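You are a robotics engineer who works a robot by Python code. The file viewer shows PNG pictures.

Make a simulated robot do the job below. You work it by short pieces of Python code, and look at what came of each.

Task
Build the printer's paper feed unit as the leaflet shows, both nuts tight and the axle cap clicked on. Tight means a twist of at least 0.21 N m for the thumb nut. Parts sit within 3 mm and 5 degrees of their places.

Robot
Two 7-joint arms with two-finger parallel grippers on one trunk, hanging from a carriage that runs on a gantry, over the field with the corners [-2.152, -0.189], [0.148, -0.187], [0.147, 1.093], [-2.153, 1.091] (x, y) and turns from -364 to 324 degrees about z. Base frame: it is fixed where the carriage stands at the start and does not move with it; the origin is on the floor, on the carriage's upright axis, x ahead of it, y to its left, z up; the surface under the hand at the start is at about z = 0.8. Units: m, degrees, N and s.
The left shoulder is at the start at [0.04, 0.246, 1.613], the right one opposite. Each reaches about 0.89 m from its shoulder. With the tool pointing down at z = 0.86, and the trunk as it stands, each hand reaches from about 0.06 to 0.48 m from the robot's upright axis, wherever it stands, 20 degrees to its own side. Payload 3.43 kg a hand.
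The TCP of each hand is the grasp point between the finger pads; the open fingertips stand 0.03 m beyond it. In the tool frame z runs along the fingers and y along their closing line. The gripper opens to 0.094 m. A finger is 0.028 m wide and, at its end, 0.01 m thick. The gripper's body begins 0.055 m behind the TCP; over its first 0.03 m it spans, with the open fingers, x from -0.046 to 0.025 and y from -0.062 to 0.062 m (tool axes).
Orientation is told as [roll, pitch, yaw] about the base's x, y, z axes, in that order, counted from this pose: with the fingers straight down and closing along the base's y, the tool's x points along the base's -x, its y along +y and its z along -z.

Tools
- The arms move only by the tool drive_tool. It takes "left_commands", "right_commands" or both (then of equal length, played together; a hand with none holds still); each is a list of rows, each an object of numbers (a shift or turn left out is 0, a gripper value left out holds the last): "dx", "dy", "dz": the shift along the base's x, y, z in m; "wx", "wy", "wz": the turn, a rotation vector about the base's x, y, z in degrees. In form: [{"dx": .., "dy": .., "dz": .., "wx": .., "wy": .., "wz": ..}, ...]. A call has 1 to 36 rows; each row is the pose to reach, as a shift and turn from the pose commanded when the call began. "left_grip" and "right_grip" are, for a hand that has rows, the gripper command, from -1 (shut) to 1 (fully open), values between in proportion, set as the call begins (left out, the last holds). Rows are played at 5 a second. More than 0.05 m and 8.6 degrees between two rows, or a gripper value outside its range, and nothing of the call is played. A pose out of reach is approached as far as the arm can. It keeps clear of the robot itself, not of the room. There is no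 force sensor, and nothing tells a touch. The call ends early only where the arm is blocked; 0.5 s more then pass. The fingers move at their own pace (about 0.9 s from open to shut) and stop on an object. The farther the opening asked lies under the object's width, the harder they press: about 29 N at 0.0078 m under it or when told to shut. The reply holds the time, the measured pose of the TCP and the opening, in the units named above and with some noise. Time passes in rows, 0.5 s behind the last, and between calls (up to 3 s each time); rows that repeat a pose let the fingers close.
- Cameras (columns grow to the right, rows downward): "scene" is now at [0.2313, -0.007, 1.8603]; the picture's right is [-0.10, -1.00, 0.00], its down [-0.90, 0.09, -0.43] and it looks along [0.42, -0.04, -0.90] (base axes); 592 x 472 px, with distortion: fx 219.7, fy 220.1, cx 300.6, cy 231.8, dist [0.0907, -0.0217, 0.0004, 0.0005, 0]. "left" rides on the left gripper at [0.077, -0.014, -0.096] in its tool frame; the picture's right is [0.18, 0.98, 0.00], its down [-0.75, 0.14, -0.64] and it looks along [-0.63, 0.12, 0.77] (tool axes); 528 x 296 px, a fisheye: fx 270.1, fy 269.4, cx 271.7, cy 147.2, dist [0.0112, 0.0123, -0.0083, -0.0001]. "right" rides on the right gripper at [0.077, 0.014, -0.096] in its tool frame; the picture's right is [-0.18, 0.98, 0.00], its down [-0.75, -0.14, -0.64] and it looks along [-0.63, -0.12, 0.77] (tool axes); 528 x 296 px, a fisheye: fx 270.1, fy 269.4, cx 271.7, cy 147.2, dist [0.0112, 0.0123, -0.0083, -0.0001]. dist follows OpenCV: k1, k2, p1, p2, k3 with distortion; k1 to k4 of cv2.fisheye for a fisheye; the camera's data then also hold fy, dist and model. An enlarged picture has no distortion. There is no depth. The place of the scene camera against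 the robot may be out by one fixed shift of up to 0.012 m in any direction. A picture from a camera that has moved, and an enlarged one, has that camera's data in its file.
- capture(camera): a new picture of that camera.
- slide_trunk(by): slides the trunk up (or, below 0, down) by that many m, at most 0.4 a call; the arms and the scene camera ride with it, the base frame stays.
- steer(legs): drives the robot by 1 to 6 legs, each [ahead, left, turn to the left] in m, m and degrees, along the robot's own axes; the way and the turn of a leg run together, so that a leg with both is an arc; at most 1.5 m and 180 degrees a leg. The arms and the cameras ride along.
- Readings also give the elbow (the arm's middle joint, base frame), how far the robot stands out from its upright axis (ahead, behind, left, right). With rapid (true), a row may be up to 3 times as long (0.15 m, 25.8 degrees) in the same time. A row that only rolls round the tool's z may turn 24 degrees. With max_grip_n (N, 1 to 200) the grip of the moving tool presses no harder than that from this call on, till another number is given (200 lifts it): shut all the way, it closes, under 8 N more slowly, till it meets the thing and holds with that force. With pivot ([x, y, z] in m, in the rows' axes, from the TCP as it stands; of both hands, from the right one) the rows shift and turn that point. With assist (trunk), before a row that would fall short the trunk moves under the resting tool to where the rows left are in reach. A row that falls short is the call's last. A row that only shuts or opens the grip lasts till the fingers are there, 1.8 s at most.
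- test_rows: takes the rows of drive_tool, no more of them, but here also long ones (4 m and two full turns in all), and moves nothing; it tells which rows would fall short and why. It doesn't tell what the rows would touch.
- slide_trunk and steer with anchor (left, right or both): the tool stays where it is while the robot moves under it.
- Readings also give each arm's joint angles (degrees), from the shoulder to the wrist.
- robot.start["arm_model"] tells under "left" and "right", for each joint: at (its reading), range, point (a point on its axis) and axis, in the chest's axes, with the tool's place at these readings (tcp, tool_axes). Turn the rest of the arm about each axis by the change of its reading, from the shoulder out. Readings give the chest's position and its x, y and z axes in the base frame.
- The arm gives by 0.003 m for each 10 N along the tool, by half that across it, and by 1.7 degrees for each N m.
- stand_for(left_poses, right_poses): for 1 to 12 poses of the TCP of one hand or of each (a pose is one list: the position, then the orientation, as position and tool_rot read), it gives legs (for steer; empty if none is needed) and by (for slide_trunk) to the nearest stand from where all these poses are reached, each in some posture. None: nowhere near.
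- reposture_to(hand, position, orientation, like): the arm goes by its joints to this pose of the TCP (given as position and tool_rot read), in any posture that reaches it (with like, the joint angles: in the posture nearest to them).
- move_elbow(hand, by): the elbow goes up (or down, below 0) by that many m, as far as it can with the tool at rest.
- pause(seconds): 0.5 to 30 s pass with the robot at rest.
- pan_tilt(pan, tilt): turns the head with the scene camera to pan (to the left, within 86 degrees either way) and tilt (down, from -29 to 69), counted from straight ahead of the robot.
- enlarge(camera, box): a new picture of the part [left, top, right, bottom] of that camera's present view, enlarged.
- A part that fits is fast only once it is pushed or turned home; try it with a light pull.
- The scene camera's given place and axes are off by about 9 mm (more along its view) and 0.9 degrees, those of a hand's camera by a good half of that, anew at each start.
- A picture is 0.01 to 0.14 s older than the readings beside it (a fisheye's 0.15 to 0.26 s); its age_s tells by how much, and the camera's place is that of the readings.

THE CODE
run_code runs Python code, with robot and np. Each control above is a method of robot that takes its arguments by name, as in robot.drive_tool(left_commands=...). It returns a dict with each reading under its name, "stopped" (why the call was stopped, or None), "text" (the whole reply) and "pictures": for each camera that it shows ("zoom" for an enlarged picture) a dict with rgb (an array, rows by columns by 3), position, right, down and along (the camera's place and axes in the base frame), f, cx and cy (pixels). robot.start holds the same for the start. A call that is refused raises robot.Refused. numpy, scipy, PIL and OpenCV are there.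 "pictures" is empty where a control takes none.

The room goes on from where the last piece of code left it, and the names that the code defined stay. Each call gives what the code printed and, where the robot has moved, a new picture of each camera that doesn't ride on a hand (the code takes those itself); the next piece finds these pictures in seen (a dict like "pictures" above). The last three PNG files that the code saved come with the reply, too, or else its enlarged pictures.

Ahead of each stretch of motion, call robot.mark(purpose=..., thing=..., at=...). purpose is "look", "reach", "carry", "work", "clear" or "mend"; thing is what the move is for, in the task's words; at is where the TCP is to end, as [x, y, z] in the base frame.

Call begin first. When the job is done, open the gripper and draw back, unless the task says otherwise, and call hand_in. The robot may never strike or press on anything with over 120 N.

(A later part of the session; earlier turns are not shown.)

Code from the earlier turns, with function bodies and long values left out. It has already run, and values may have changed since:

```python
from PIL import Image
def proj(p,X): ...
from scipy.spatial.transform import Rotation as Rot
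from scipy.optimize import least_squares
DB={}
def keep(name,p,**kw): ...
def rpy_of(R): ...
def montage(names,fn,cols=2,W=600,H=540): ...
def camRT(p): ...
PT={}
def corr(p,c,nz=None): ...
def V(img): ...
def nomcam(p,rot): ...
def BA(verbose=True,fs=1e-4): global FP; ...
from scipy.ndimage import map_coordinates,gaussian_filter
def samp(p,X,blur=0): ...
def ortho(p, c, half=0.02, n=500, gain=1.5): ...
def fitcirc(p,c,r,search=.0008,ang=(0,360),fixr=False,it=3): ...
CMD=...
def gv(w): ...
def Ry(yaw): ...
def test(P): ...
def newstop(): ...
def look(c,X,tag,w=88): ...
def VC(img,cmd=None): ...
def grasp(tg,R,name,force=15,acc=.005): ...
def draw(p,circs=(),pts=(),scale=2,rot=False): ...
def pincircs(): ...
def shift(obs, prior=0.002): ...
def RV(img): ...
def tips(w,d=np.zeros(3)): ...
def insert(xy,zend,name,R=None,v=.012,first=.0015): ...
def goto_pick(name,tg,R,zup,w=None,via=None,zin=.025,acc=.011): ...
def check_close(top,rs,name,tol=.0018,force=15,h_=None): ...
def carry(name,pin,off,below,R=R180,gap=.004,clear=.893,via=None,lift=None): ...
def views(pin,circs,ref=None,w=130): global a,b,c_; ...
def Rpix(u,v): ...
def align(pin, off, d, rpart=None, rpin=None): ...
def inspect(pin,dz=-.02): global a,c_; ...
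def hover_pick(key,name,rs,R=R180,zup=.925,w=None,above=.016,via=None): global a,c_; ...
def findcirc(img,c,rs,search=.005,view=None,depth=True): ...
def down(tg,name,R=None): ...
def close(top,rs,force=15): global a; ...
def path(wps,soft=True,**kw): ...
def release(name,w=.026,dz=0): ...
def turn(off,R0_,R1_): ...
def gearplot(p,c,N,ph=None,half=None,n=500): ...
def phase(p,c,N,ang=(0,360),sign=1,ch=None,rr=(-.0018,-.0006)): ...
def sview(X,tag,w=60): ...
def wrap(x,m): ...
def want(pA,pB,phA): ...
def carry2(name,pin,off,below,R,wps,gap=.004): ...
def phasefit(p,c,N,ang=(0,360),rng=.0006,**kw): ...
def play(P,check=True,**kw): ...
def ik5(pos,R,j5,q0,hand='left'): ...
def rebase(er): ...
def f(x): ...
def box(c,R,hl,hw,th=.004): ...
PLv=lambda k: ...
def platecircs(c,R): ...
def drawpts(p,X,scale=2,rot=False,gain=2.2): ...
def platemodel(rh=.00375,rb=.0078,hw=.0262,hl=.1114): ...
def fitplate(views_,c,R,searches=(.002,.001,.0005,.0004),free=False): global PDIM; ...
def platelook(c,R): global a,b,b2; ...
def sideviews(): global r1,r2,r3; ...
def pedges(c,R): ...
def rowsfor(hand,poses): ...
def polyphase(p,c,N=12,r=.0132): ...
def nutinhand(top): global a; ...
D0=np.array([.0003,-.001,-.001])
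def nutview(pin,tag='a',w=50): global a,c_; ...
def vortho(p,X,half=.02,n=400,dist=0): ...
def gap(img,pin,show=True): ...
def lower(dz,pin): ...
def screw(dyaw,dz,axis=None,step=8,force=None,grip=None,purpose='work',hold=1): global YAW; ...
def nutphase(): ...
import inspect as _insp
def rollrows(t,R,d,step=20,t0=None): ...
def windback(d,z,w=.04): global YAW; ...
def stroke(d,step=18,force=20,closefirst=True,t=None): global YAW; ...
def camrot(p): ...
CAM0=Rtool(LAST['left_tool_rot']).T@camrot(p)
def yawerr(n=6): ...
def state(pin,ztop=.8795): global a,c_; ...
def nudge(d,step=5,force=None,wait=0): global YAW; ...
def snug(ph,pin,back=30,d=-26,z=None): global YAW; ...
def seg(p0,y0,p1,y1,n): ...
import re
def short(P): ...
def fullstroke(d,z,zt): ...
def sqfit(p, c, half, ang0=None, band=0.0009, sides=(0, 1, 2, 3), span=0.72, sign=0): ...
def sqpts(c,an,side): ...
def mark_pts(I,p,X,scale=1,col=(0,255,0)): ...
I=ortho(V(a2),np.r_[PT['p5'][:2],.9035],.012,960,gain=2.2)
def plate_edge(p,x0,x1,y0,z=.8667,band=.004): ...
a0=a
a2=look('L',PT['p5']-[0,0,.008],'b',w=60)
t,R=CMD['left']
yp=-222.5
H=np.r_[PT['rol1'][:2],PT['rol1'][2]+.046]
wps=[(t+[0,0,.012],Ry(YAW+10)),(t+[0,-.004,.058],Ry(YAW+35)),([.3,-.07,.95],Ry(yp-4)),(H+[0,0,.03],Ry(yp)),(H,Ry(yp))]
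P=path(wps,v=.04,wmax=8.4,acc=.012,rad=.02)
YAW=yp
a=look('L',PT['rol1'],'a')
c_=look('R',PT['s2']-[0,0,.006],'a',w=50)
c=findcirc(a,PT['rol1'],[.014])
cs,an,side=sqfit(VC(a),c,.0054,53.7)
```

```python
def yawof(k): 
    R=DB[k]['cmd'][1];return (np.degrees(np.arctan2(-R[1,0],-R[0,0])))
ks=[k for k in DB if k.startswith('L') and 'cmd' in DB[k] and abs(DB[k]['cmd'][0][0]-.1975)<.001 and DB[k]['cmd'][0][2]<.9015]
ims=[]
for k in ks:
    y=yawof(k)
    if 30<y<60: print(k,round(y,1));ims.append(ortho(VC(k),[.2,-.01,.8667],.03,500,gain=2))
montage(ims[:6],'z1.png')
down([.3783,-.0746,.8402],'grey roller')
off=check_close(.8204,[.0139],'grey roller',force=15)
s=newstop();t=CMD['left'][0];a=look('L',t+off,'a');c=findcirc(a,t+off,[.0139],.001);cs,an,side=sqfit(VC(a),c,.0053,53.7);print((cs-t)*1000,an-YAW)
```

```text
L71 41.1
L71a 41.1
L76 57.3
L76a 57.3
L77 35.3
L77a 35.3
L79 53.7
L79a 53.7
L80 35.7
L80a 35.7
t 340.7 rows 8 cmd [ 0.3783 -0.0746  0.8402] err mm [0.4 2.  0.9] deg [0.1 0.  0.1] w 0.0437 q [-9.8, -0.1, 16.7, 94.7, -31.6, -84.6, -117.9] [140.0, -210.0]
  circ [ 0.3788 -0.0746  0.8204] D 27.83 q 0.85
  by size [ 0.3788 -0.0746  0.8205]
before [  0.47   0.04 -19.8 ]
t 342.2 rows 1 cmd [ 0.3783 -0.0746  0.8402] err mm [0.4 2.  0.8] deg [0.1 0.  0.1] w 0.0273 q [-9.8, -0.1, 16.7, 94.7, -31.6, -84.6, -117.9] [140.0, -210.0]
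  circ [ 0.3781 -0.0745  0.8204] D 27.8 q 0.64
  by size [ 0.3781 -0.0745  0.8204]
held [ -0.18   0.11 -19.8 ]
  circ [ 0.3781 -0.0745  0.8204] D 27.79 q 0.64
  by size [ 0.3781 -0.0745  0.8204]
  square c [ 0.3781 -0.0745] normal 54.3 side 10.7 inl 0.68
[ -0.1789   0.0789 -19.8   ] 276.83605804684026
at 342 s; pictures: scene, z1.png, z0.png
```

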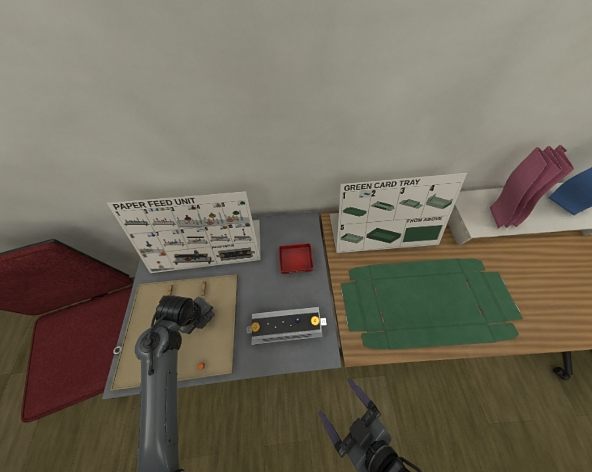

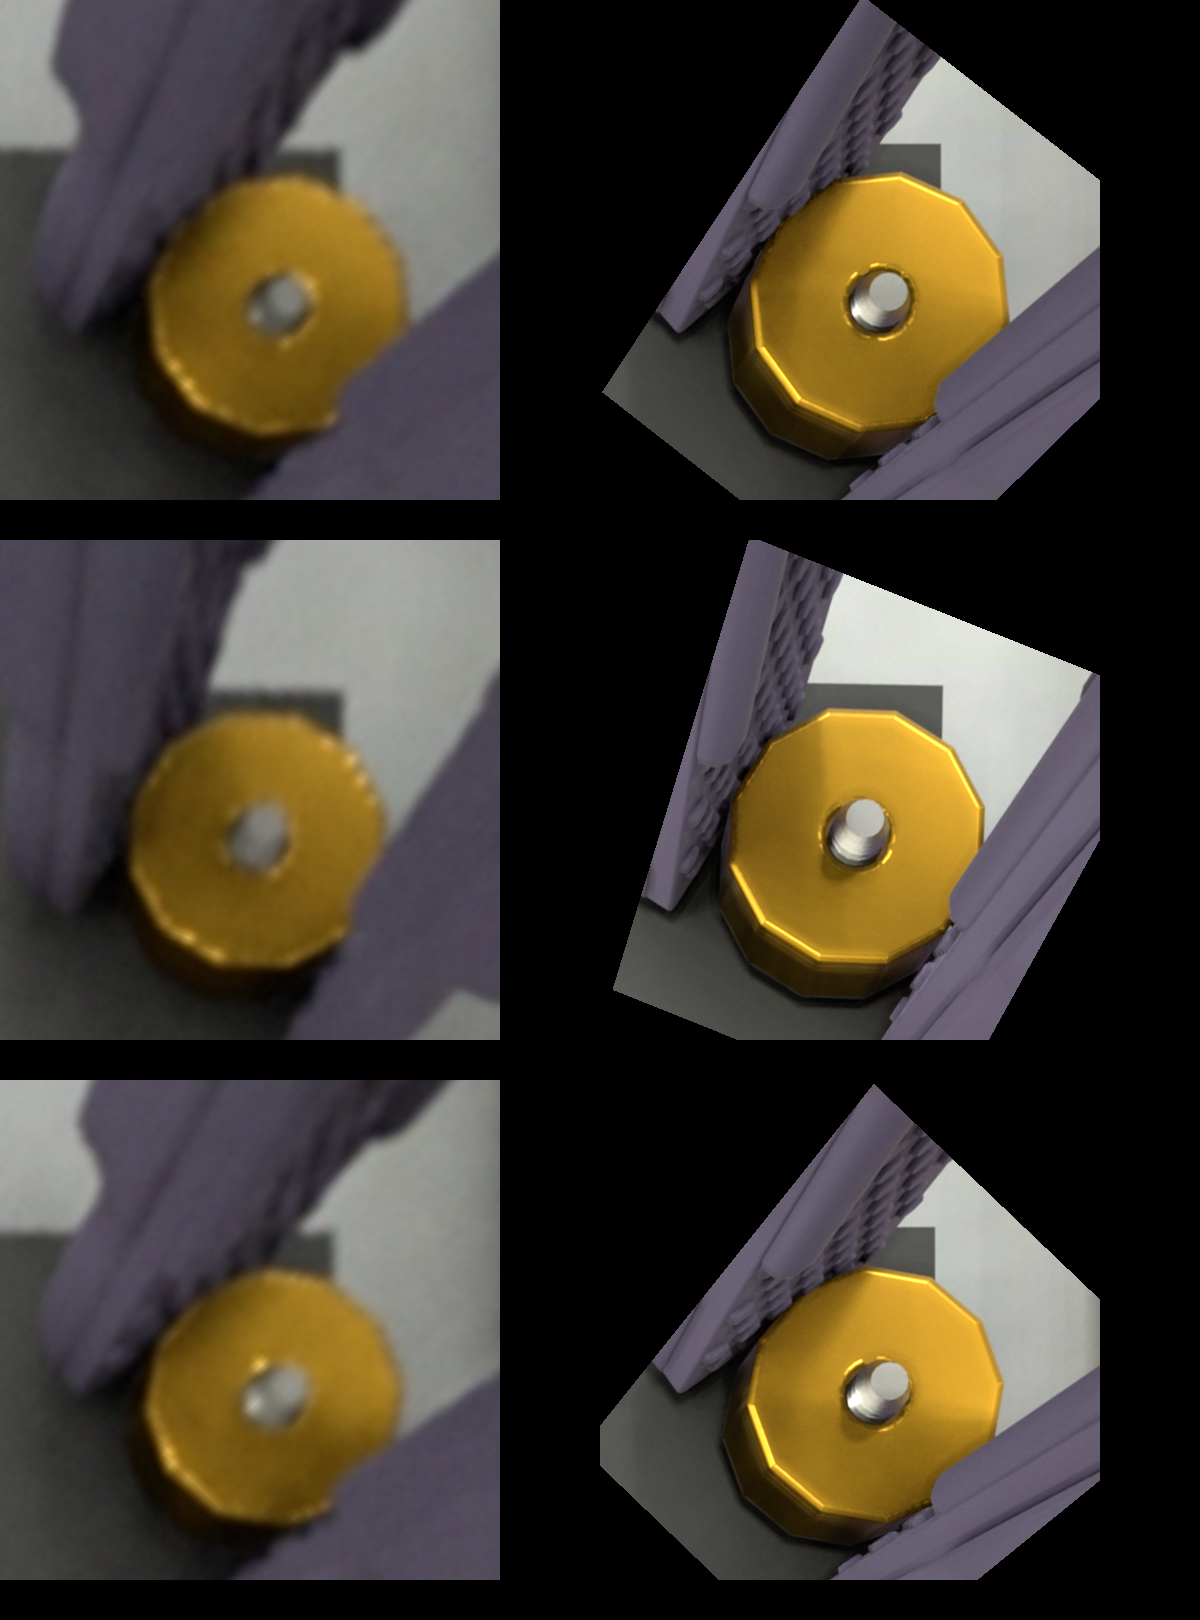

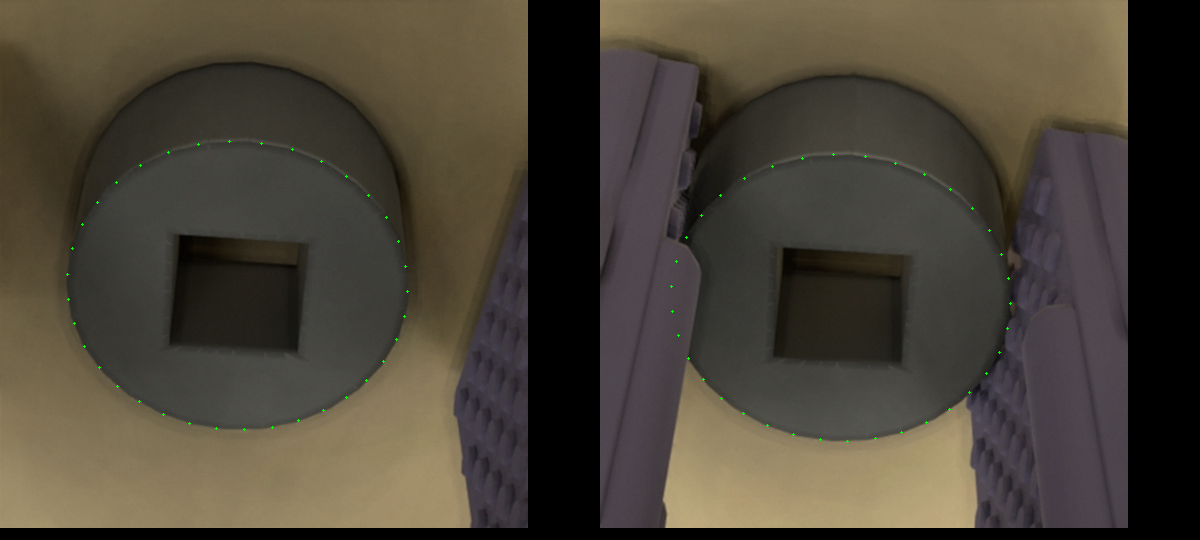

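```python
ROFF=Ry(YAW).T@(cs-t);RAN=an-YAW;print(ROFF,RAN%90)
ims=[]
for k in ('L76','L77','L78','L79','L80'):
    p=VC(k);print(k,round(yawof(k),1),plate_edge(p,.09,.16,.002),plate_edge(p,.09,.16,-.048));ims.append(ortho(p,[.16,-.02,.8667],.08,500,gain=2))
ims.append(ortho(VC('L80a'),[.2,-.01,.8667],.03,500,gain=2))
montage(ims,'z1.png')
```

```text
[-0.0002  0.0001  0.0198] 6.8360580468402645
L76 57.3 (np.float64(0.0035), np.float64(-0.93), np.float64(0.87)) (np.float64(-0.0484), np.float64(-1.05), np.float64(0.83))
L77 35.3 (np.float64(0.0018), np.float64(0.05), np.float64(0.9)) (np.float64(-0.052), np.float64(0.01), np.float64(0.73))
L78 79.7 (np.float64(0.0006), np.float64(0.87), np.float64(0.53)) (np.float64(-0.051), np.float64(0.53), np.float64(0.7))
L79 53.7 (np.float64(0.0015), np.float64(-0.16), np.float64(0.1)) (np.float64(-0.0516), np.float64(0.68), np.float64(0.2))
L80 35.7 (np.float64(0.0053), np.float64(-2.59), np.float64(0.67)) (np.float64(-0.052), np.float64(0.0), np.float64(0.73))
at 342 s; pictures: z1.png
```

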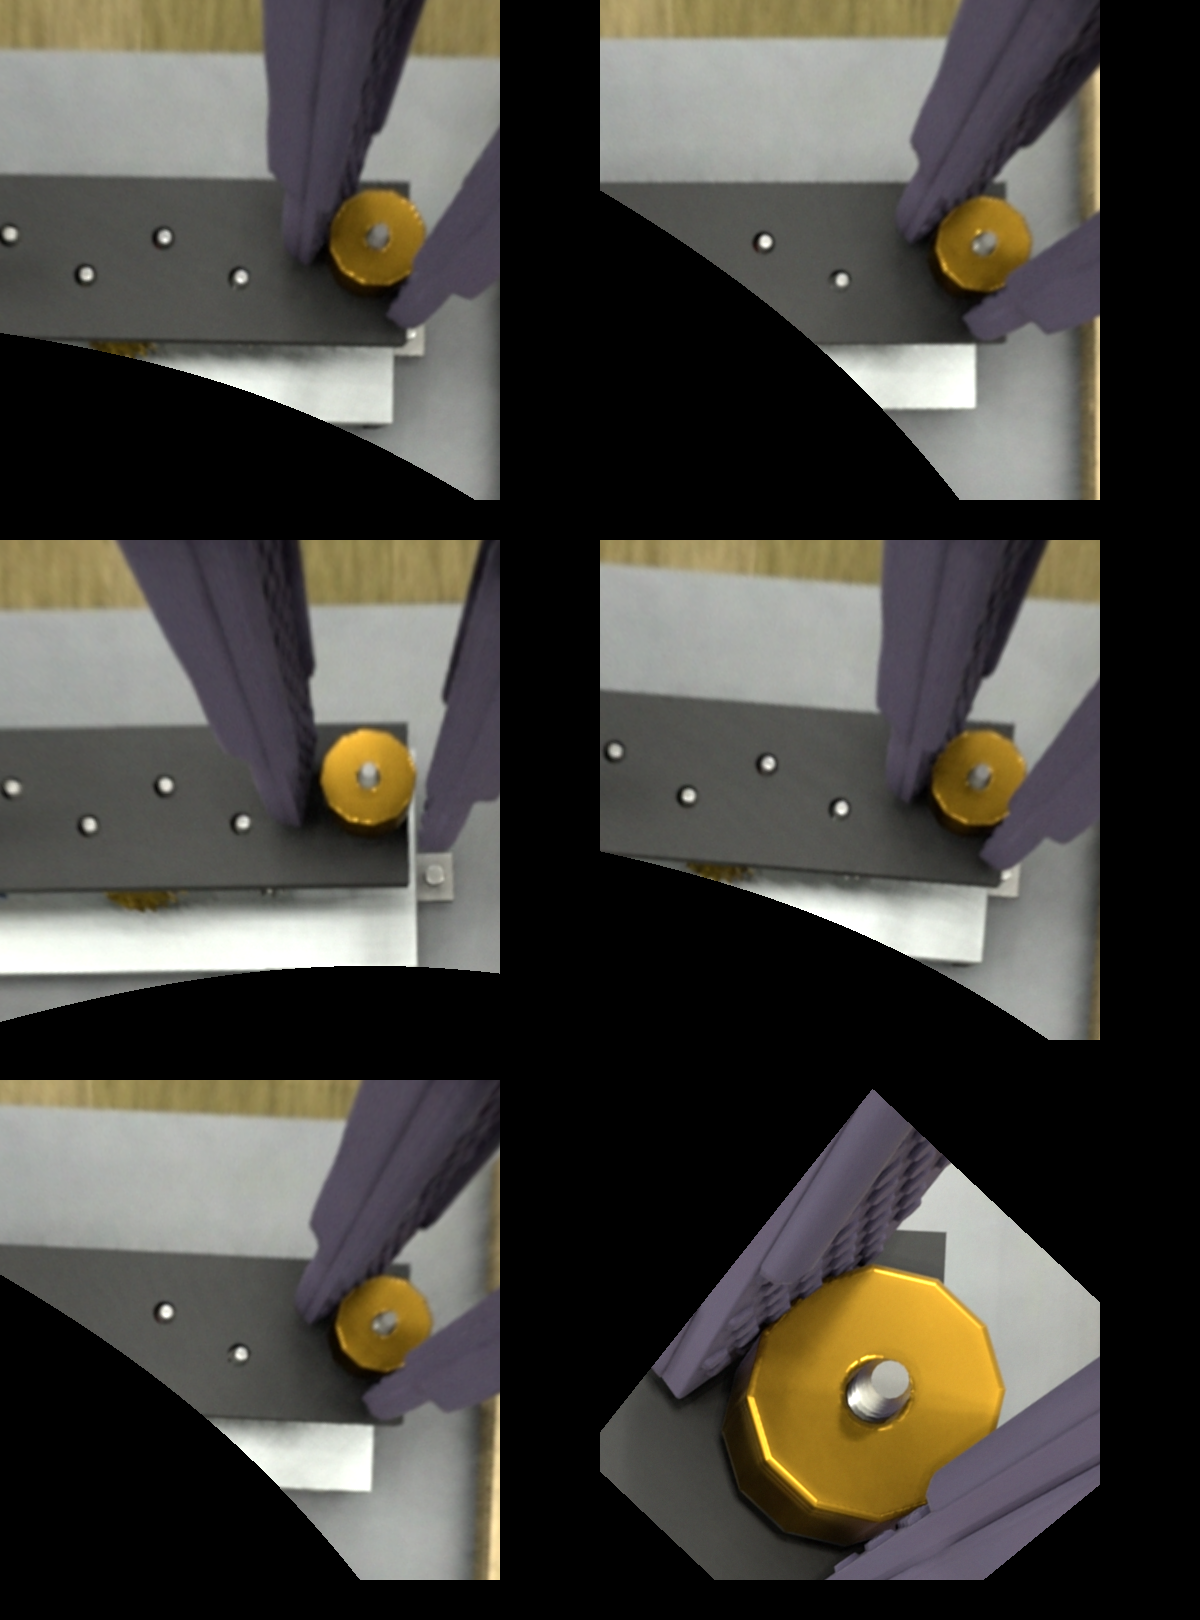

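```python
ims=[]
for k in ('L76a','L77a','L79a','L80a'):
    p=VC(k);I=ortho(p,[.2,-.002,.8667],.015,600,gain=2).copy();ims.append(I[:520]);print(k,DB[k].get('age_s'),DB[k[:-1]].get('age_s'),plate_edge(p,.2045,.2095,.0015,band=.003))
montage(ims,'z1.png')
```

```text
L76a 0.239 0.239 (np.float64(0.0026), np.float64(-1.07), np.float64(1.0))
L77a 0.219 0.219 (np.float64(0.0024), np.float64(0.19), np.float64(0.77))
L79a 0.244 0.244 (np.float64(0.0022), np.float64(-4.75), np.float64(1.0))
L80a 0.243 0.243 (np.float64(0.002), np.float64(-2.76), np.float64(0.77))
at 342 s; pictures: z1.png
```

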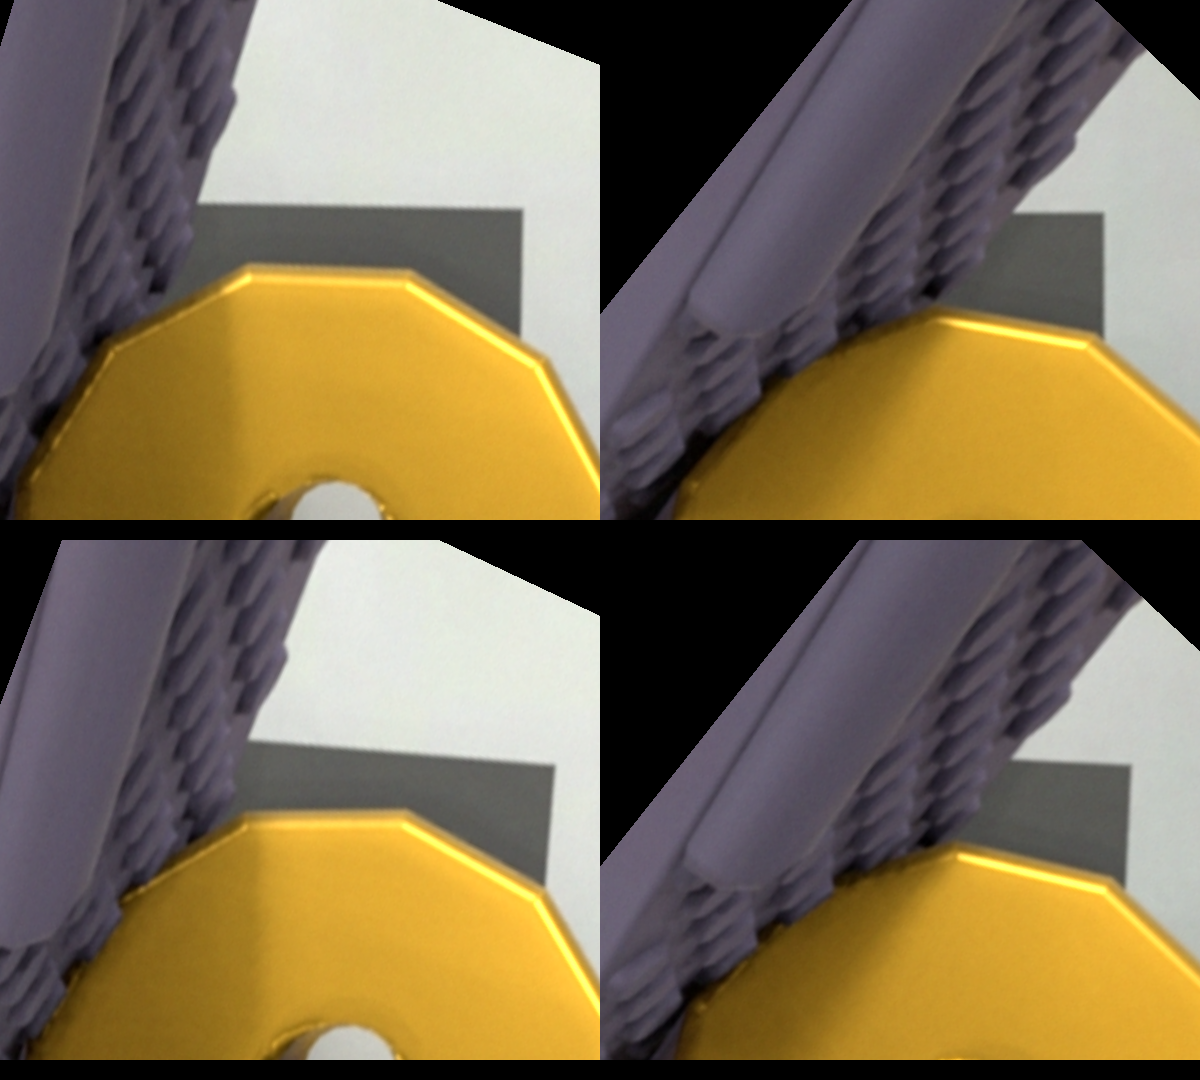

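```python
def twist(k):
    p=VC(k);best=None;t=DB[k]['cmd'][0];cx=t[0];sg=-1 if cx>.1 else 1
    # rotation about the stud that best lines up both long edges of the plate
    xs=sg*np.linspace(-.008,.10,60)
    for th in np.arange(-6,3,.1):
        Rz=Rot.from_euler('z',th,degrees=True).as_matrix();tot=0
        for y0 in (.0255,-.0265):
            o=y0+np.linspace(-.002,.002,21);X=np.stack([xs[:,None]+0*o,o+0*xs[:,None],np.zeros((60,21))],-1)@Rz.T+[t[0],t[1],.8667]
            dy=Rz@[0,.0006,0];G=np.nan_to_num(np.linalg.norm(samp(p,X+dy,.6)-samp(p,X-dy,.6),axis=-1));tot+=np.minimum(G,60).mean(0).max()
        if best is None or tot>best[0]: best=(tot,th)
    return best
for k in DB:
    if re.fullmatch(r'L\d+',k) and 'cmd' in DB[k] and DB[k]['cmd'][0][2]<.905 and abs(DB[k]['cmd'][0][1]+.0235)<.002 and int(k[1:])>=64:
        b=twist(k);er=np.degrees(Rot.from_matrix(camrot(DB[k])@CAM0.T@DB[k]['cmd'][1].T).as_rotvec())[2]
        print(k,'x',DB[k]['cmd'][0][0].round(3),'yaw',round(yawof(k),1),'seen twist',round(-b[1],1),'score',round(b[0]),'reading',round(er,2))
```

```text
L64 x 0.198 yaw -94.8 seen twist -0.1 score 48 reading -0.27
L65 x 0.198 yaw 85.2 seen twist 4.5 score 49 reading 0.11
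L66 x 0.198 yaw 85.2 seen twist 4.5 score 46 reading 0.11
L67 x 0.198 yaw 40.2 seen twist 4.3 score 51 reading -0.32
L68 x 0.198 yaw 76.1 seen twist -0.3 score 55 reading 0.01
L69 x 0.198 yaw 76.1 seen twist -0.3 score 52 reading 0.04
L70 x 0.198 yaw 71.1 seen twist -0.8 score 56 reading 0.51
L71 x 0.198 yaw 41.1 seen twist 0.1 score 55 reading 0.2
L72 x 0.198 yaw 65.3 seen twist -1.9 score 59 reading 0.2
L73 x 0.198 yaw 155.3 seen twist 2.0 score 31 reading 0.06
L74 x 0.198 yaw 135.3 seen twist 2.8 score 79 reading 0.11
L75 x 0.198 yaw 85.3 seen twist 0.0 score 49 reading 0.24
L76 x 0.198 yaw 57.3 seen twist 1.2 score 57 reading 0.33
L77 x 0.198 yaw 35.3 seen twist 0.0 score 58 reading -0.12
L78 x 0.197 yaw 79.7 seen twist -0.8 score 55 reading 0.36
L79 x 0.197 yaw 53.7 seen twist 4.8 score 59 reading 0.66
L80 x 0.197 yaw 35.7 seen twist 2.8 score 58 reading 0.92
L86 x 0.001 yaw 9.7 seen twist 0.0 score 37 reading -0.05
L87 x 0.002 yaw 99.7 seen twist 2.8 score 61 reading 0.24
L88 x 0.001 yaw 19.7 seen twist 3.9 score 78 reading -0.27
L89 x 0.002 yaw 43.8 seen twist -0.6 score 45 reading 0.1
L90 x 0.002 yaw 18.8 seen twist 1.7 score 66 reading 0.08
L91 x 0.002 yaw 48.7 seen twist 0.1 score 39 reading -0.07
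L92 x 0.002 yaw 18.0 seen twist 1.4 score 68 reading 0.23
L93 x 0.002 yaw 54.5 seen twist 0.0 score 38 reading 0.03
L94 x 0.002 yaw 104.5 seen twist 2.3 score 57 reading 0.1
L95 x 0.002 yaw 69.5 seen twist 1.2 score 47 reading 0.89
L96 x 0.002 yaw 63.5 seen twist 3.6 score 44 reading 0.98
L97 x 0.002 yaw 63.5 seen twist 3.6 score 47 reading 0.98
L98 x 0.002 yaw 63.5 seen twist 0.3 score 46 reading 0.01
at 342 s; pictures: none, as the robot has not moved
```

```python
def carry_p5(name,toff,yaw,zend,zc=.966,lift=.05,via=None):
    global YAW
    t,R=CMD['left'];R1=Ry(yaw);off=R1@toff;X=PT['p5']+D0;tg=np.array([X[0]-off[0],X[1]-off[1],zend])
    wps=[(t+[0,0,lift],R)]+(via or [])+[([.2,-.045,zc-.004],R1),([tg[0],tg[1],zc],R1),([tg[0],tg[1],zend+.012],R1),(tg,R1)]
    P=path(wps,acc=.007,rad=.016);s=short(P);print(len(P),s,[p.round(4).tolist() for p,_ in P[-7:]])
    if s!='ok': raise RuntimeError('reach')
    robot.mark(purpose='carry',thing=name,at=tg.tolist());play(P,hold=1);YAW=yaw;return off
D0=np.array([.0008,-.001,-.001])
off=carry_p5('grey roller',ROFF,-180.6,.9400,zc=.968)
s=newstop();t=CMD['left'][0];a=look('L',PT['p5']-[0,0,.018],'a',w=110);c_=look('R',PT['p5']-[0,0,.006],'a',w=44)
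p=VC(a);cs,an,side=sqfit(p,t+off,.0053,6.2);print((cs-t)*1000)
I=draw(p,[(t+off,.0139)],scale=2);I=mark_pts(I,p,sqpts(cs,an,side),2)
for z in (.8667,.885): I=mark_pts(I,p,sqpts(np.r_[PT['p5'][:2],z]+D0,6.2,.01),2,(255,0,0))
Image.fromarray(I).save('z0.png')
I,g=vortho(RV(c_),PT['p5']-[0,0,.006],.024,960);I=np.clip(I*1.8,0,255).astype(np.uint8).copy();I[::6,480]=[0,255,0];Image.fromarray(I).save('z1.png')
```

```text
18 ok [[0.1176, -0.036, 0.9663], [0.0879, -0.0327, 0.9672], [0.0649, -0.0302, 0.9667], [0.0588, -0.0295, 0.9533], [0.0588, -0.0295, 0.9433], [0.0588, -0.0295, 0.9408], [0.0588, -0.0295, 0.94]]
t 346.1 rows 19 cmd [ 0.0588 -0.0295  0.94  ] err mm [0.1 1.5 1.9] deg [-0.1  0.1  0. ] w 0.0273 q [-5.1, 1.0, -38.5, 105.7, -12.7, -101.2, -40.2] [110.0, -20.0]
  square c [ 0.0588 -0.0295] normal 5.8 side 10.72 inl 0.68
[  0.0664   0.012  -19.8   ]
at 346 s; pictures: scene, z0.png, z1.png
```

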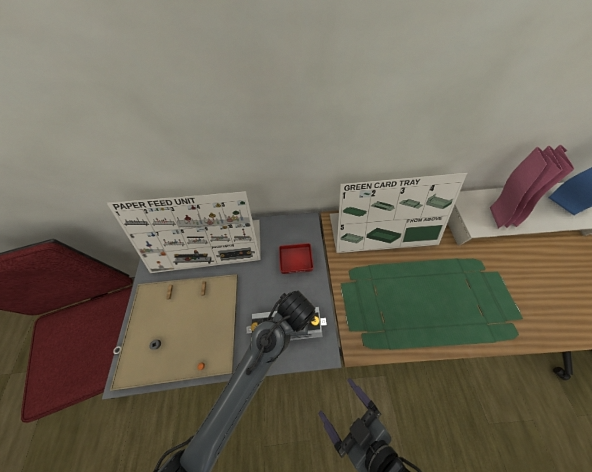

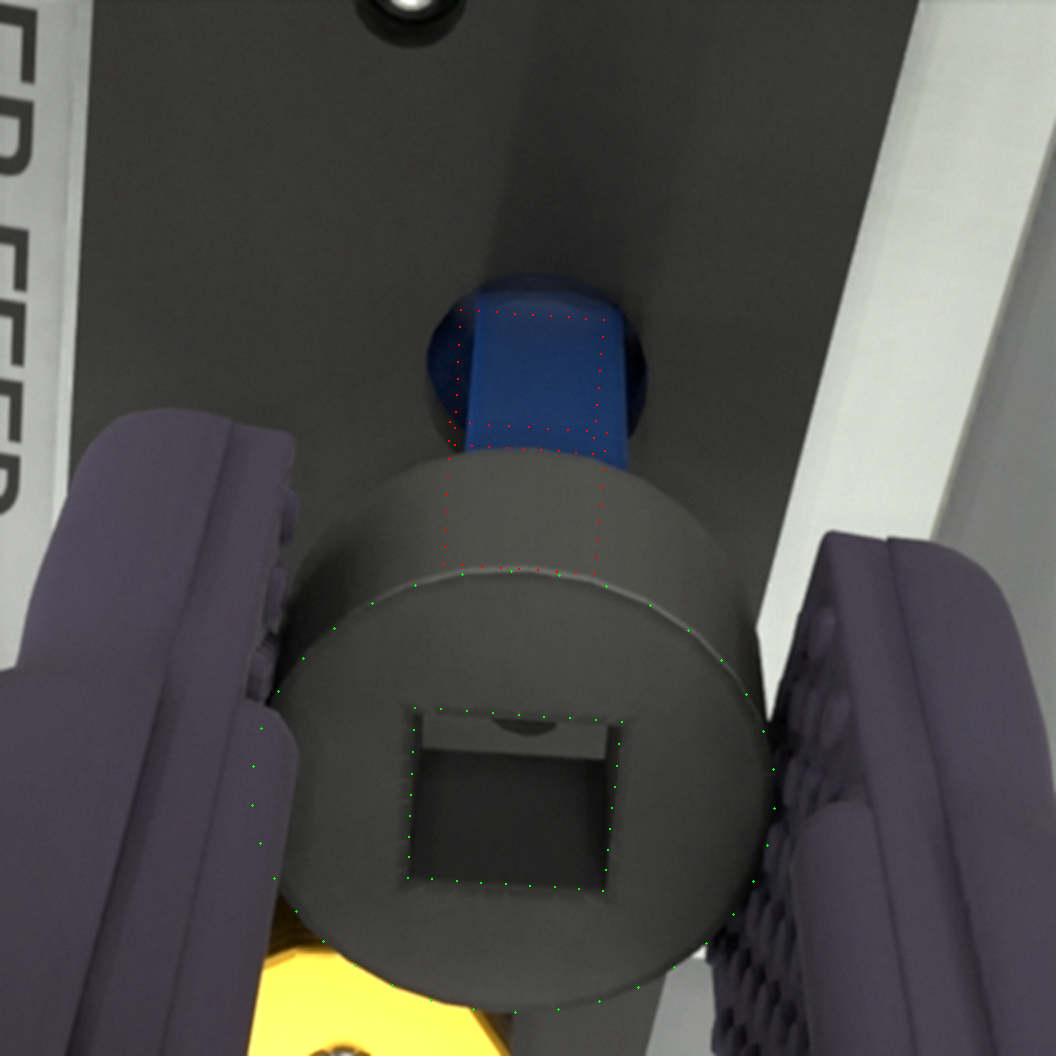

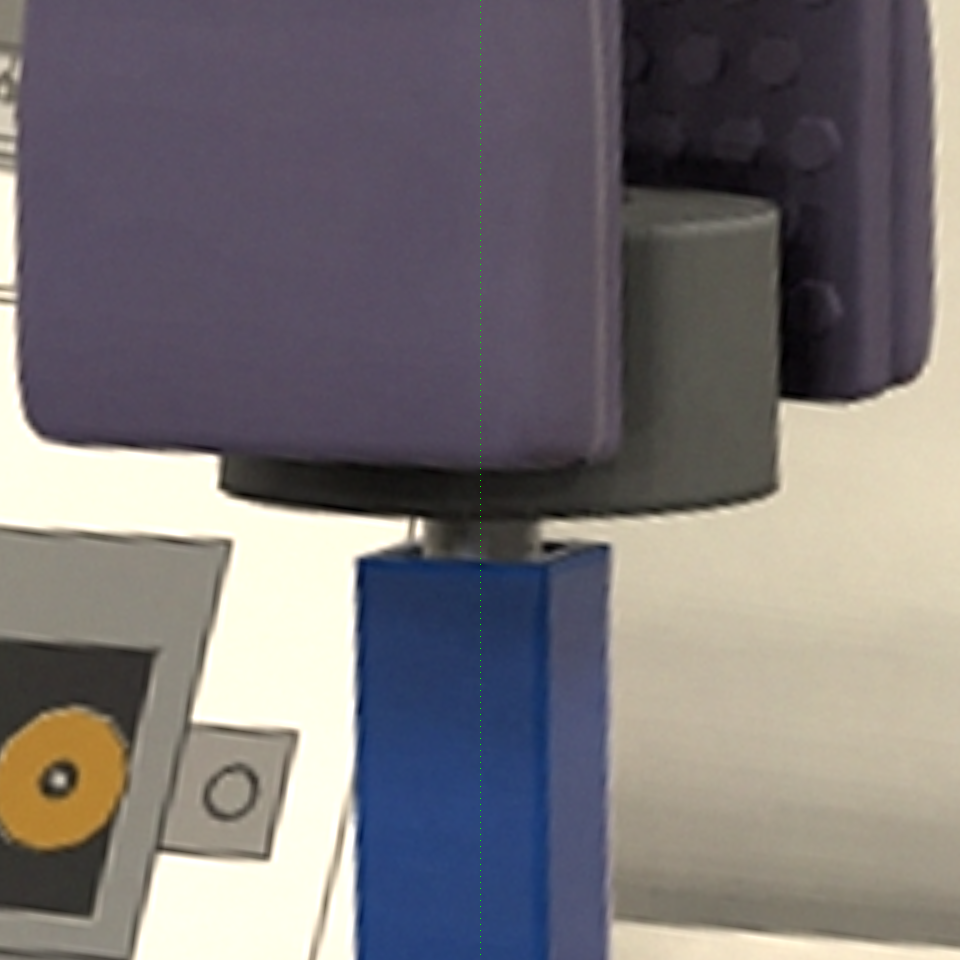

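```python
def shaft_lateral(p,c0,zs,an=6.2):
    # shift along y (commanded coords) that puts the front face's two edges on the blue silhouette, for a given x
    n=np.array([np.cos(np.radians(an)),np.sin(np.radians(an)),0]);u=np.array([-n[1],n[0],0]);o=np.linspace(-.009,.009,361);res=[]
    for z in zs:
        I=samp(p,np.r_[c0[:2],z]+n*.005+o[:,None]*u,.6);bl=gaussian_filter(np.nan_to_num(I[:,2]-I[:,0]),2);G=np.gradient(bl)
        lo=o[:180][G[:180].argmax()];hi=o[180:][G[180:].argmin()];res.append((lo,hi))
    res=np.array(res);print('  edges mm',(res*1000).round(2).tolist());return np.median(res.mean(1)),u
def side_offset(img,z1,z2,dark=True):
    p=RV(img);n=PT['p5']-p['position'];n[2]=0;n/=np.linalg.norm(n);return np.array([-n[1],n[0],0])
us=side_offset(c_,0,0);print(us)
c0=(t+off)[:2].copy();rol=cs[:2]
for it in range(3):
    d,u=shaft_lateral(VC(a),c0,np.linspace(.876,.885,5))
    # solve: u.(c-c0)=d ; us.(c-rol)=.0008
    c0=np.linalg.solve(np.array([u[:2],us[:2]]),[d+u[:2]@c0,.0008+us[:2]@rol]);print(c0,(c0-rol)*1000)
```

```text
[0.8997 0.4364 0.    ]
  edges mm [[-6.25, 4.0], [-6.25, 4.0], [-6.25, 4.0], [-6.2, 4.0], [-6.2, 4.0]]
[ 0.0602 -0.0305] [ 1.387  -1.0263]
  edges mm [[-4.95, 5.05], [-5.0, 5.05], [-4.9, 5.05], [-4.95, 5.05], [-4.9, 5.05]]
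[ 0.0602 -0.0305] [ 1.3638 -0.9785]
  edges mm [[-5.0, 5.0], [-5.05, 5.0], [-4.95, 5.0], [-5.0, 5.0], [-4.95, 5.0]]
[ 0.0602 -0.0305] [ 1.3638 -0.9785]
at 346 s; pictures: none, as the robot has not moved
```

```python
def sideview(z,half=.024,w=44,name='z1.png'):
    global c_
    X=np.r_[PT['p5'][:2],z];c_=look('R',X,'a',w=w);I,g=vortho(RV(c_),X,half,960);I=np.clip(I*1.8,0,255).astype(np.uint8).copy();I[::6,480]=[0,255,0];Image.fromarray(I).save(name)
t,R=CMD['left'];xy=t[:2]+[.00136,-.00098];R1=Ry(-180.3);YAW=-180.3
robot.mark(purpose='carry',thing='grey roller',at=[*xy.tolist(),.8997])
play([(np.r_[xy,t[2]-d_],R1) for d_ in (.0008,.0018,.0032,.0048,.0063)],hold=1)
s=newstop();sideview(.9062);t=CMD['left'][0];a=look('L',PT['p5']-[0,0,.018],'a',w=110);p=VC(a);cs,an,side=sqfit(p,t+off,.0053,6.2);print((cs-t)*1000)
Image.fromarray(mark_pts(draw(p,[(t+off,.0139)],scale=1),p,sqpts(cs,an,side),1)).save('z0.png')
```

```text
t 347.4 rows 6 cmd [ 0.0601 -0.0305  0.9337] err mm [0.3 1.4 3.4] deg [-0.1  0.3  0. ] w 0.0273 q [-5.2, 1.0, -38.0, 105.2, -12.6, -100.6, -40.3] [110.0, -270.0]
  square c [ 0.0602 -0.0305] normal 6.3 side 10.74 inl 0.75
[  0.0595   0.0157 -19.8   ]
at 347 s; pictures: scene, z1.png, z0.png
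```

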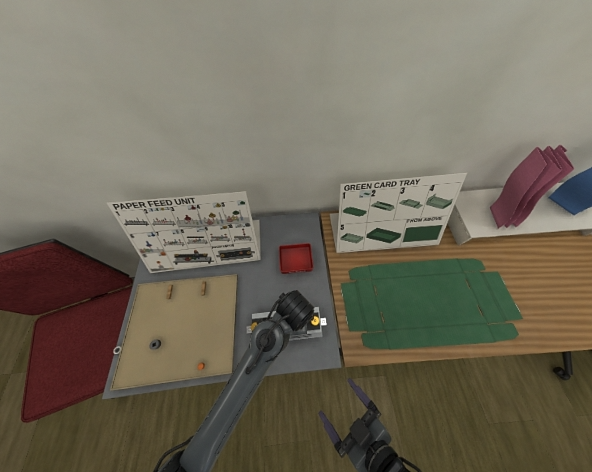

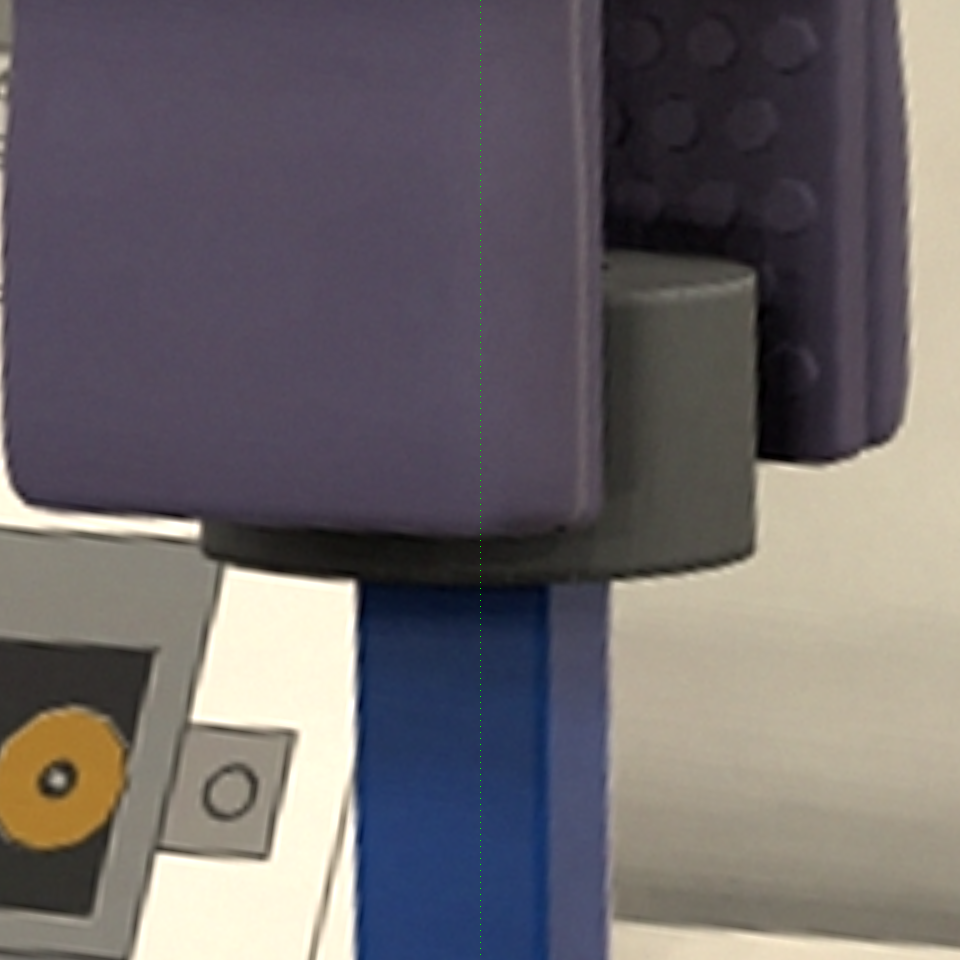

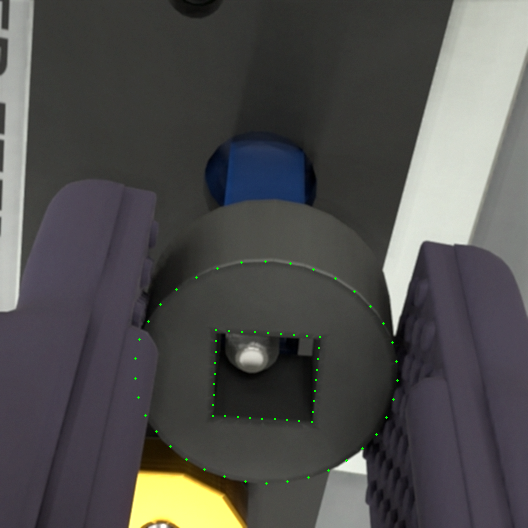

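```python
p=VC(a);rol=cs[:2];c0=rol.copy()
for it in range(3):
    d,u=shaft_lateral(p,c0,np.linspace(.870,.877,5))
    c0=np.linalg.solve(np.array([u[:2],us[:2]]),[d+u[:2]@c0,-.00022+us[:2]@rol]);print(c0,(c0-rol)*1000)
a2=look('L',t+off,'b',w=50);p=VC(a2);I=draw(p,[(np.r_[rol,t[2]-.0198-.0063],.002),(np.r_[rol,t[2]-.0198-.008],.003)],scale=2);I=mark_pts(I,p,sqpts(cs,an,side),2);I=mark_pts(I,p,sqpts(cs-[0,0,.0145],an,side),2,(255,0,0));Image.fromarray(np.clip(I*1.5,0,255).astype(np.uint8)).save('z0.png')
print(DB[a]['age_s'])
```

```text
edges mm [[-3.85, 6.1], [-3.85, 6.05], [-3.85, 6.05], [-3.85, 6.05], [-3.85, 6.05]]
[ 0.0594 -0.0294] [-0.7421  1.0259]
  edges mm [[-5.05, 4.95], [-5.0, 5.0], [-5.0, 5.0], [-5.0, 5.0], [-5.0, 5.0]]
[ 0.0594 -0.0294] [-0.7421  1.0259]
  edges mm [[-5.05, 4.95], [-5.0, 5.0], [-5.0, 5.0], [-5.0, 5.0], [-5.0, 5.0]]
[ 0.0594 -0.0294] [-0.7421  1.0259]
0.246
at 347 s; pictures: z0.png
```

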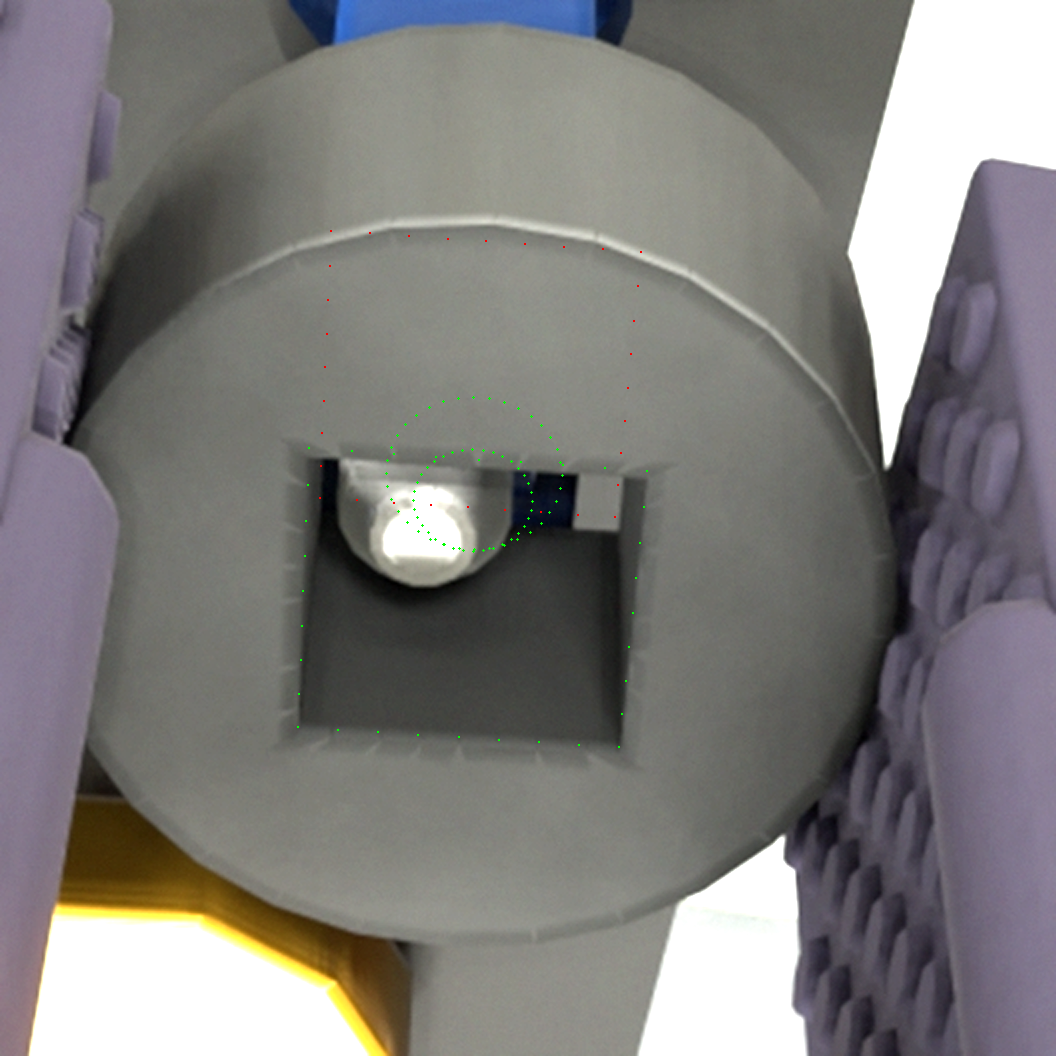

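```python
t,R=CMD['left'];xy=t[:2]+[-.0007,.0012]
robot.mark(purpose='mend',thing='grey roller',at=[*xy.tolist(),float(t[2])])
P=[(t+[0,0,.0024],R),(np.r_[(t[:2]+xy)/2,t[2]+.0026],R),(np.r_[xy,t[2]+.0026],R),(np.r_[xy,t[2]+.0015],R),(np.r_[xy,t[2]+.0003],R)]
play(P,hold=2)
s=newstop();sideview(.9062);t=CMD['left'][0]
a2=look('L',t+off,'b',w=50);p=VC(a2);cs,an,side=sqfit(p,t+off,.0053,6.2);I=draw(p,[(np.r_[cs[:2],t[2]-.0198-.005],.002)],scale=2);I=mark_pts(I,p,sqpts(cs,an,side),2);I=mark_pts(I,p,sqpts(cs-[0,0,.0145],an,side),2,(255,0,0));Image.fromarray(np.clip(I*1.5,0,255).astype(np.uint8)).save('z0.png')
```

```text
t 348.9 rows 7 cmd [ 0.0594 -0.0293  0.934 ] err mm [1.2 0.9 3.7] deg [-0.3  0.1  0.2] w 0.0273 q [-5.1, 1.3, -38.6, 105.4, -12.5, -100.5, -39.8] [110.0, -270.0]
  square c [ 0.0594 -0.0294] normal 6.4 side 10.45 inl 0.68
at 349 s; pictures: scene, z1.png, z0.png
```

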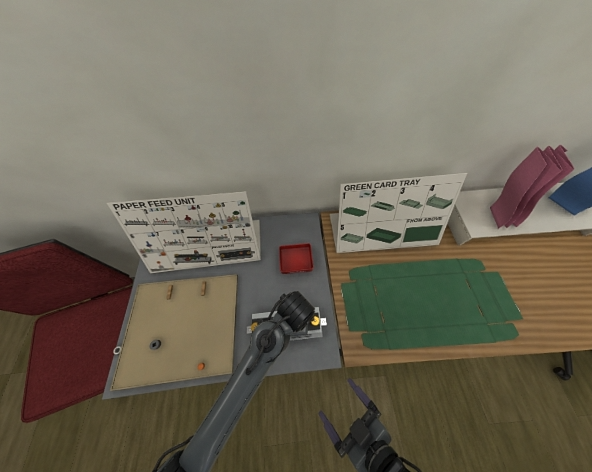

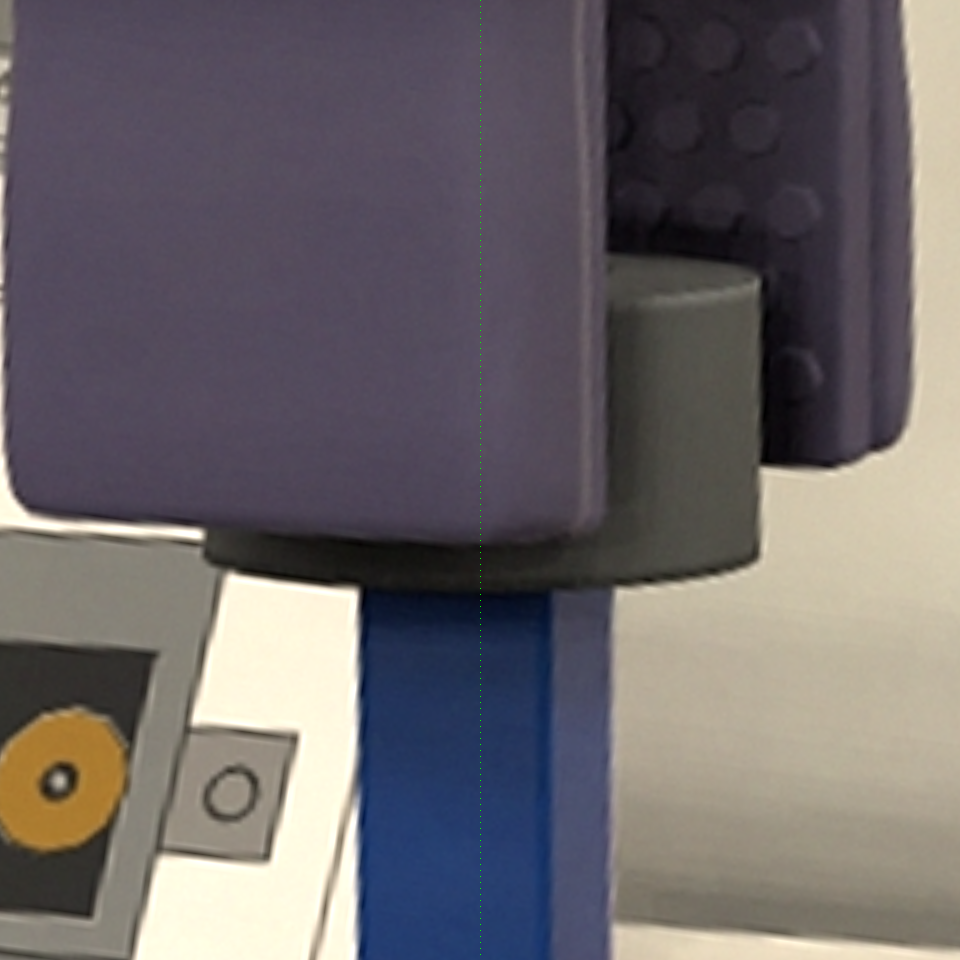

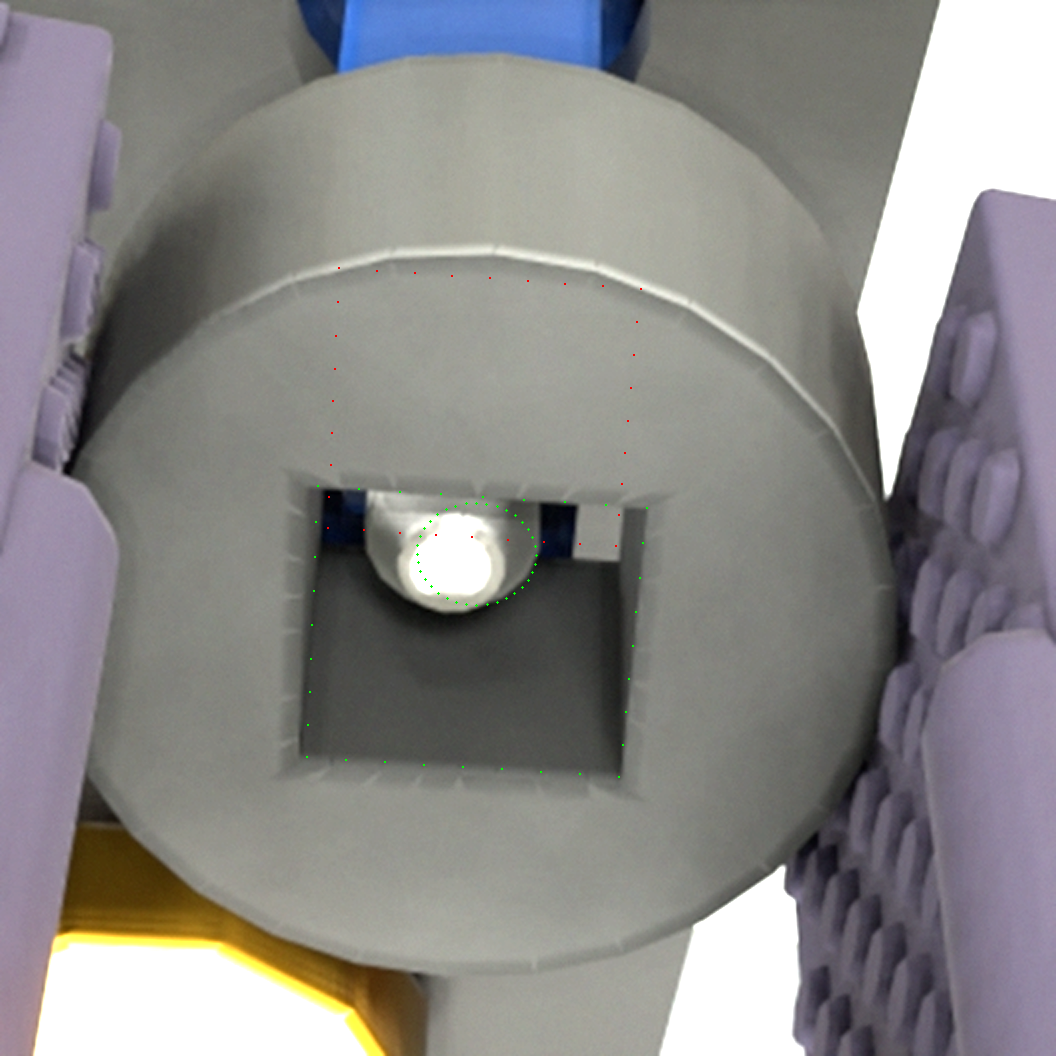

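```python
t,R=CMD['left'];xy=t[:2]+[-.0007,.0011]
robot.mark(purpose='mend',thing='grey roller',at=[*xy.tolist(),float(t[2])])
P=[(t+[0,0,.0024],R),(np.r_[(t[:2]+xy)/2,t[2]+.0025],R),(np.r_[xy,t[2]+.0025],R),(np.r_[xy,t[2]+.0018],R),(np.r_[xy,t[2]+.0003],R)]
play(P,hold=2)
def holeview(depth=.005):
    global a2,cs
    t=CMD['left'][0];a2=look('L',t+off,'b',w=50);p=VC(a2);cs,an,side=sqfit(p,t+off,.0053,6.2);I=draw(p,[(np.r_[cs[:2],t[2]+off[2]-depth],.002)],scale=2);I=mark_pts(I,p,sqpts(cs,an,side),2);I=mark_pts(I,p,sqpts(cs-[0,0,.0145],an,side),2,(255,0,0));Image.fromarray(np.clip(I*1.5,0,255).astype(np.uint8)).save('z0.png')
s=newstop();sideview(.9062);holeview(.0025)
```

```text
t 350.4 rows 7 cmd [ 0.0587 -0.0282  0.9343] err mm [-0.3  2.6  0.5] deg [-0.3  0.1  0.2] w 0.0273 q [-5.1, 1.5, -39.1, 105.1, -12.5, -100.1, -39.2] [120.0, -260.0]
  square c [ 0.0585 -0.0282] normal 6.4 side 10.73 inl 0.65
at 350 s; pictures: scene, z1.png, z0.png
```

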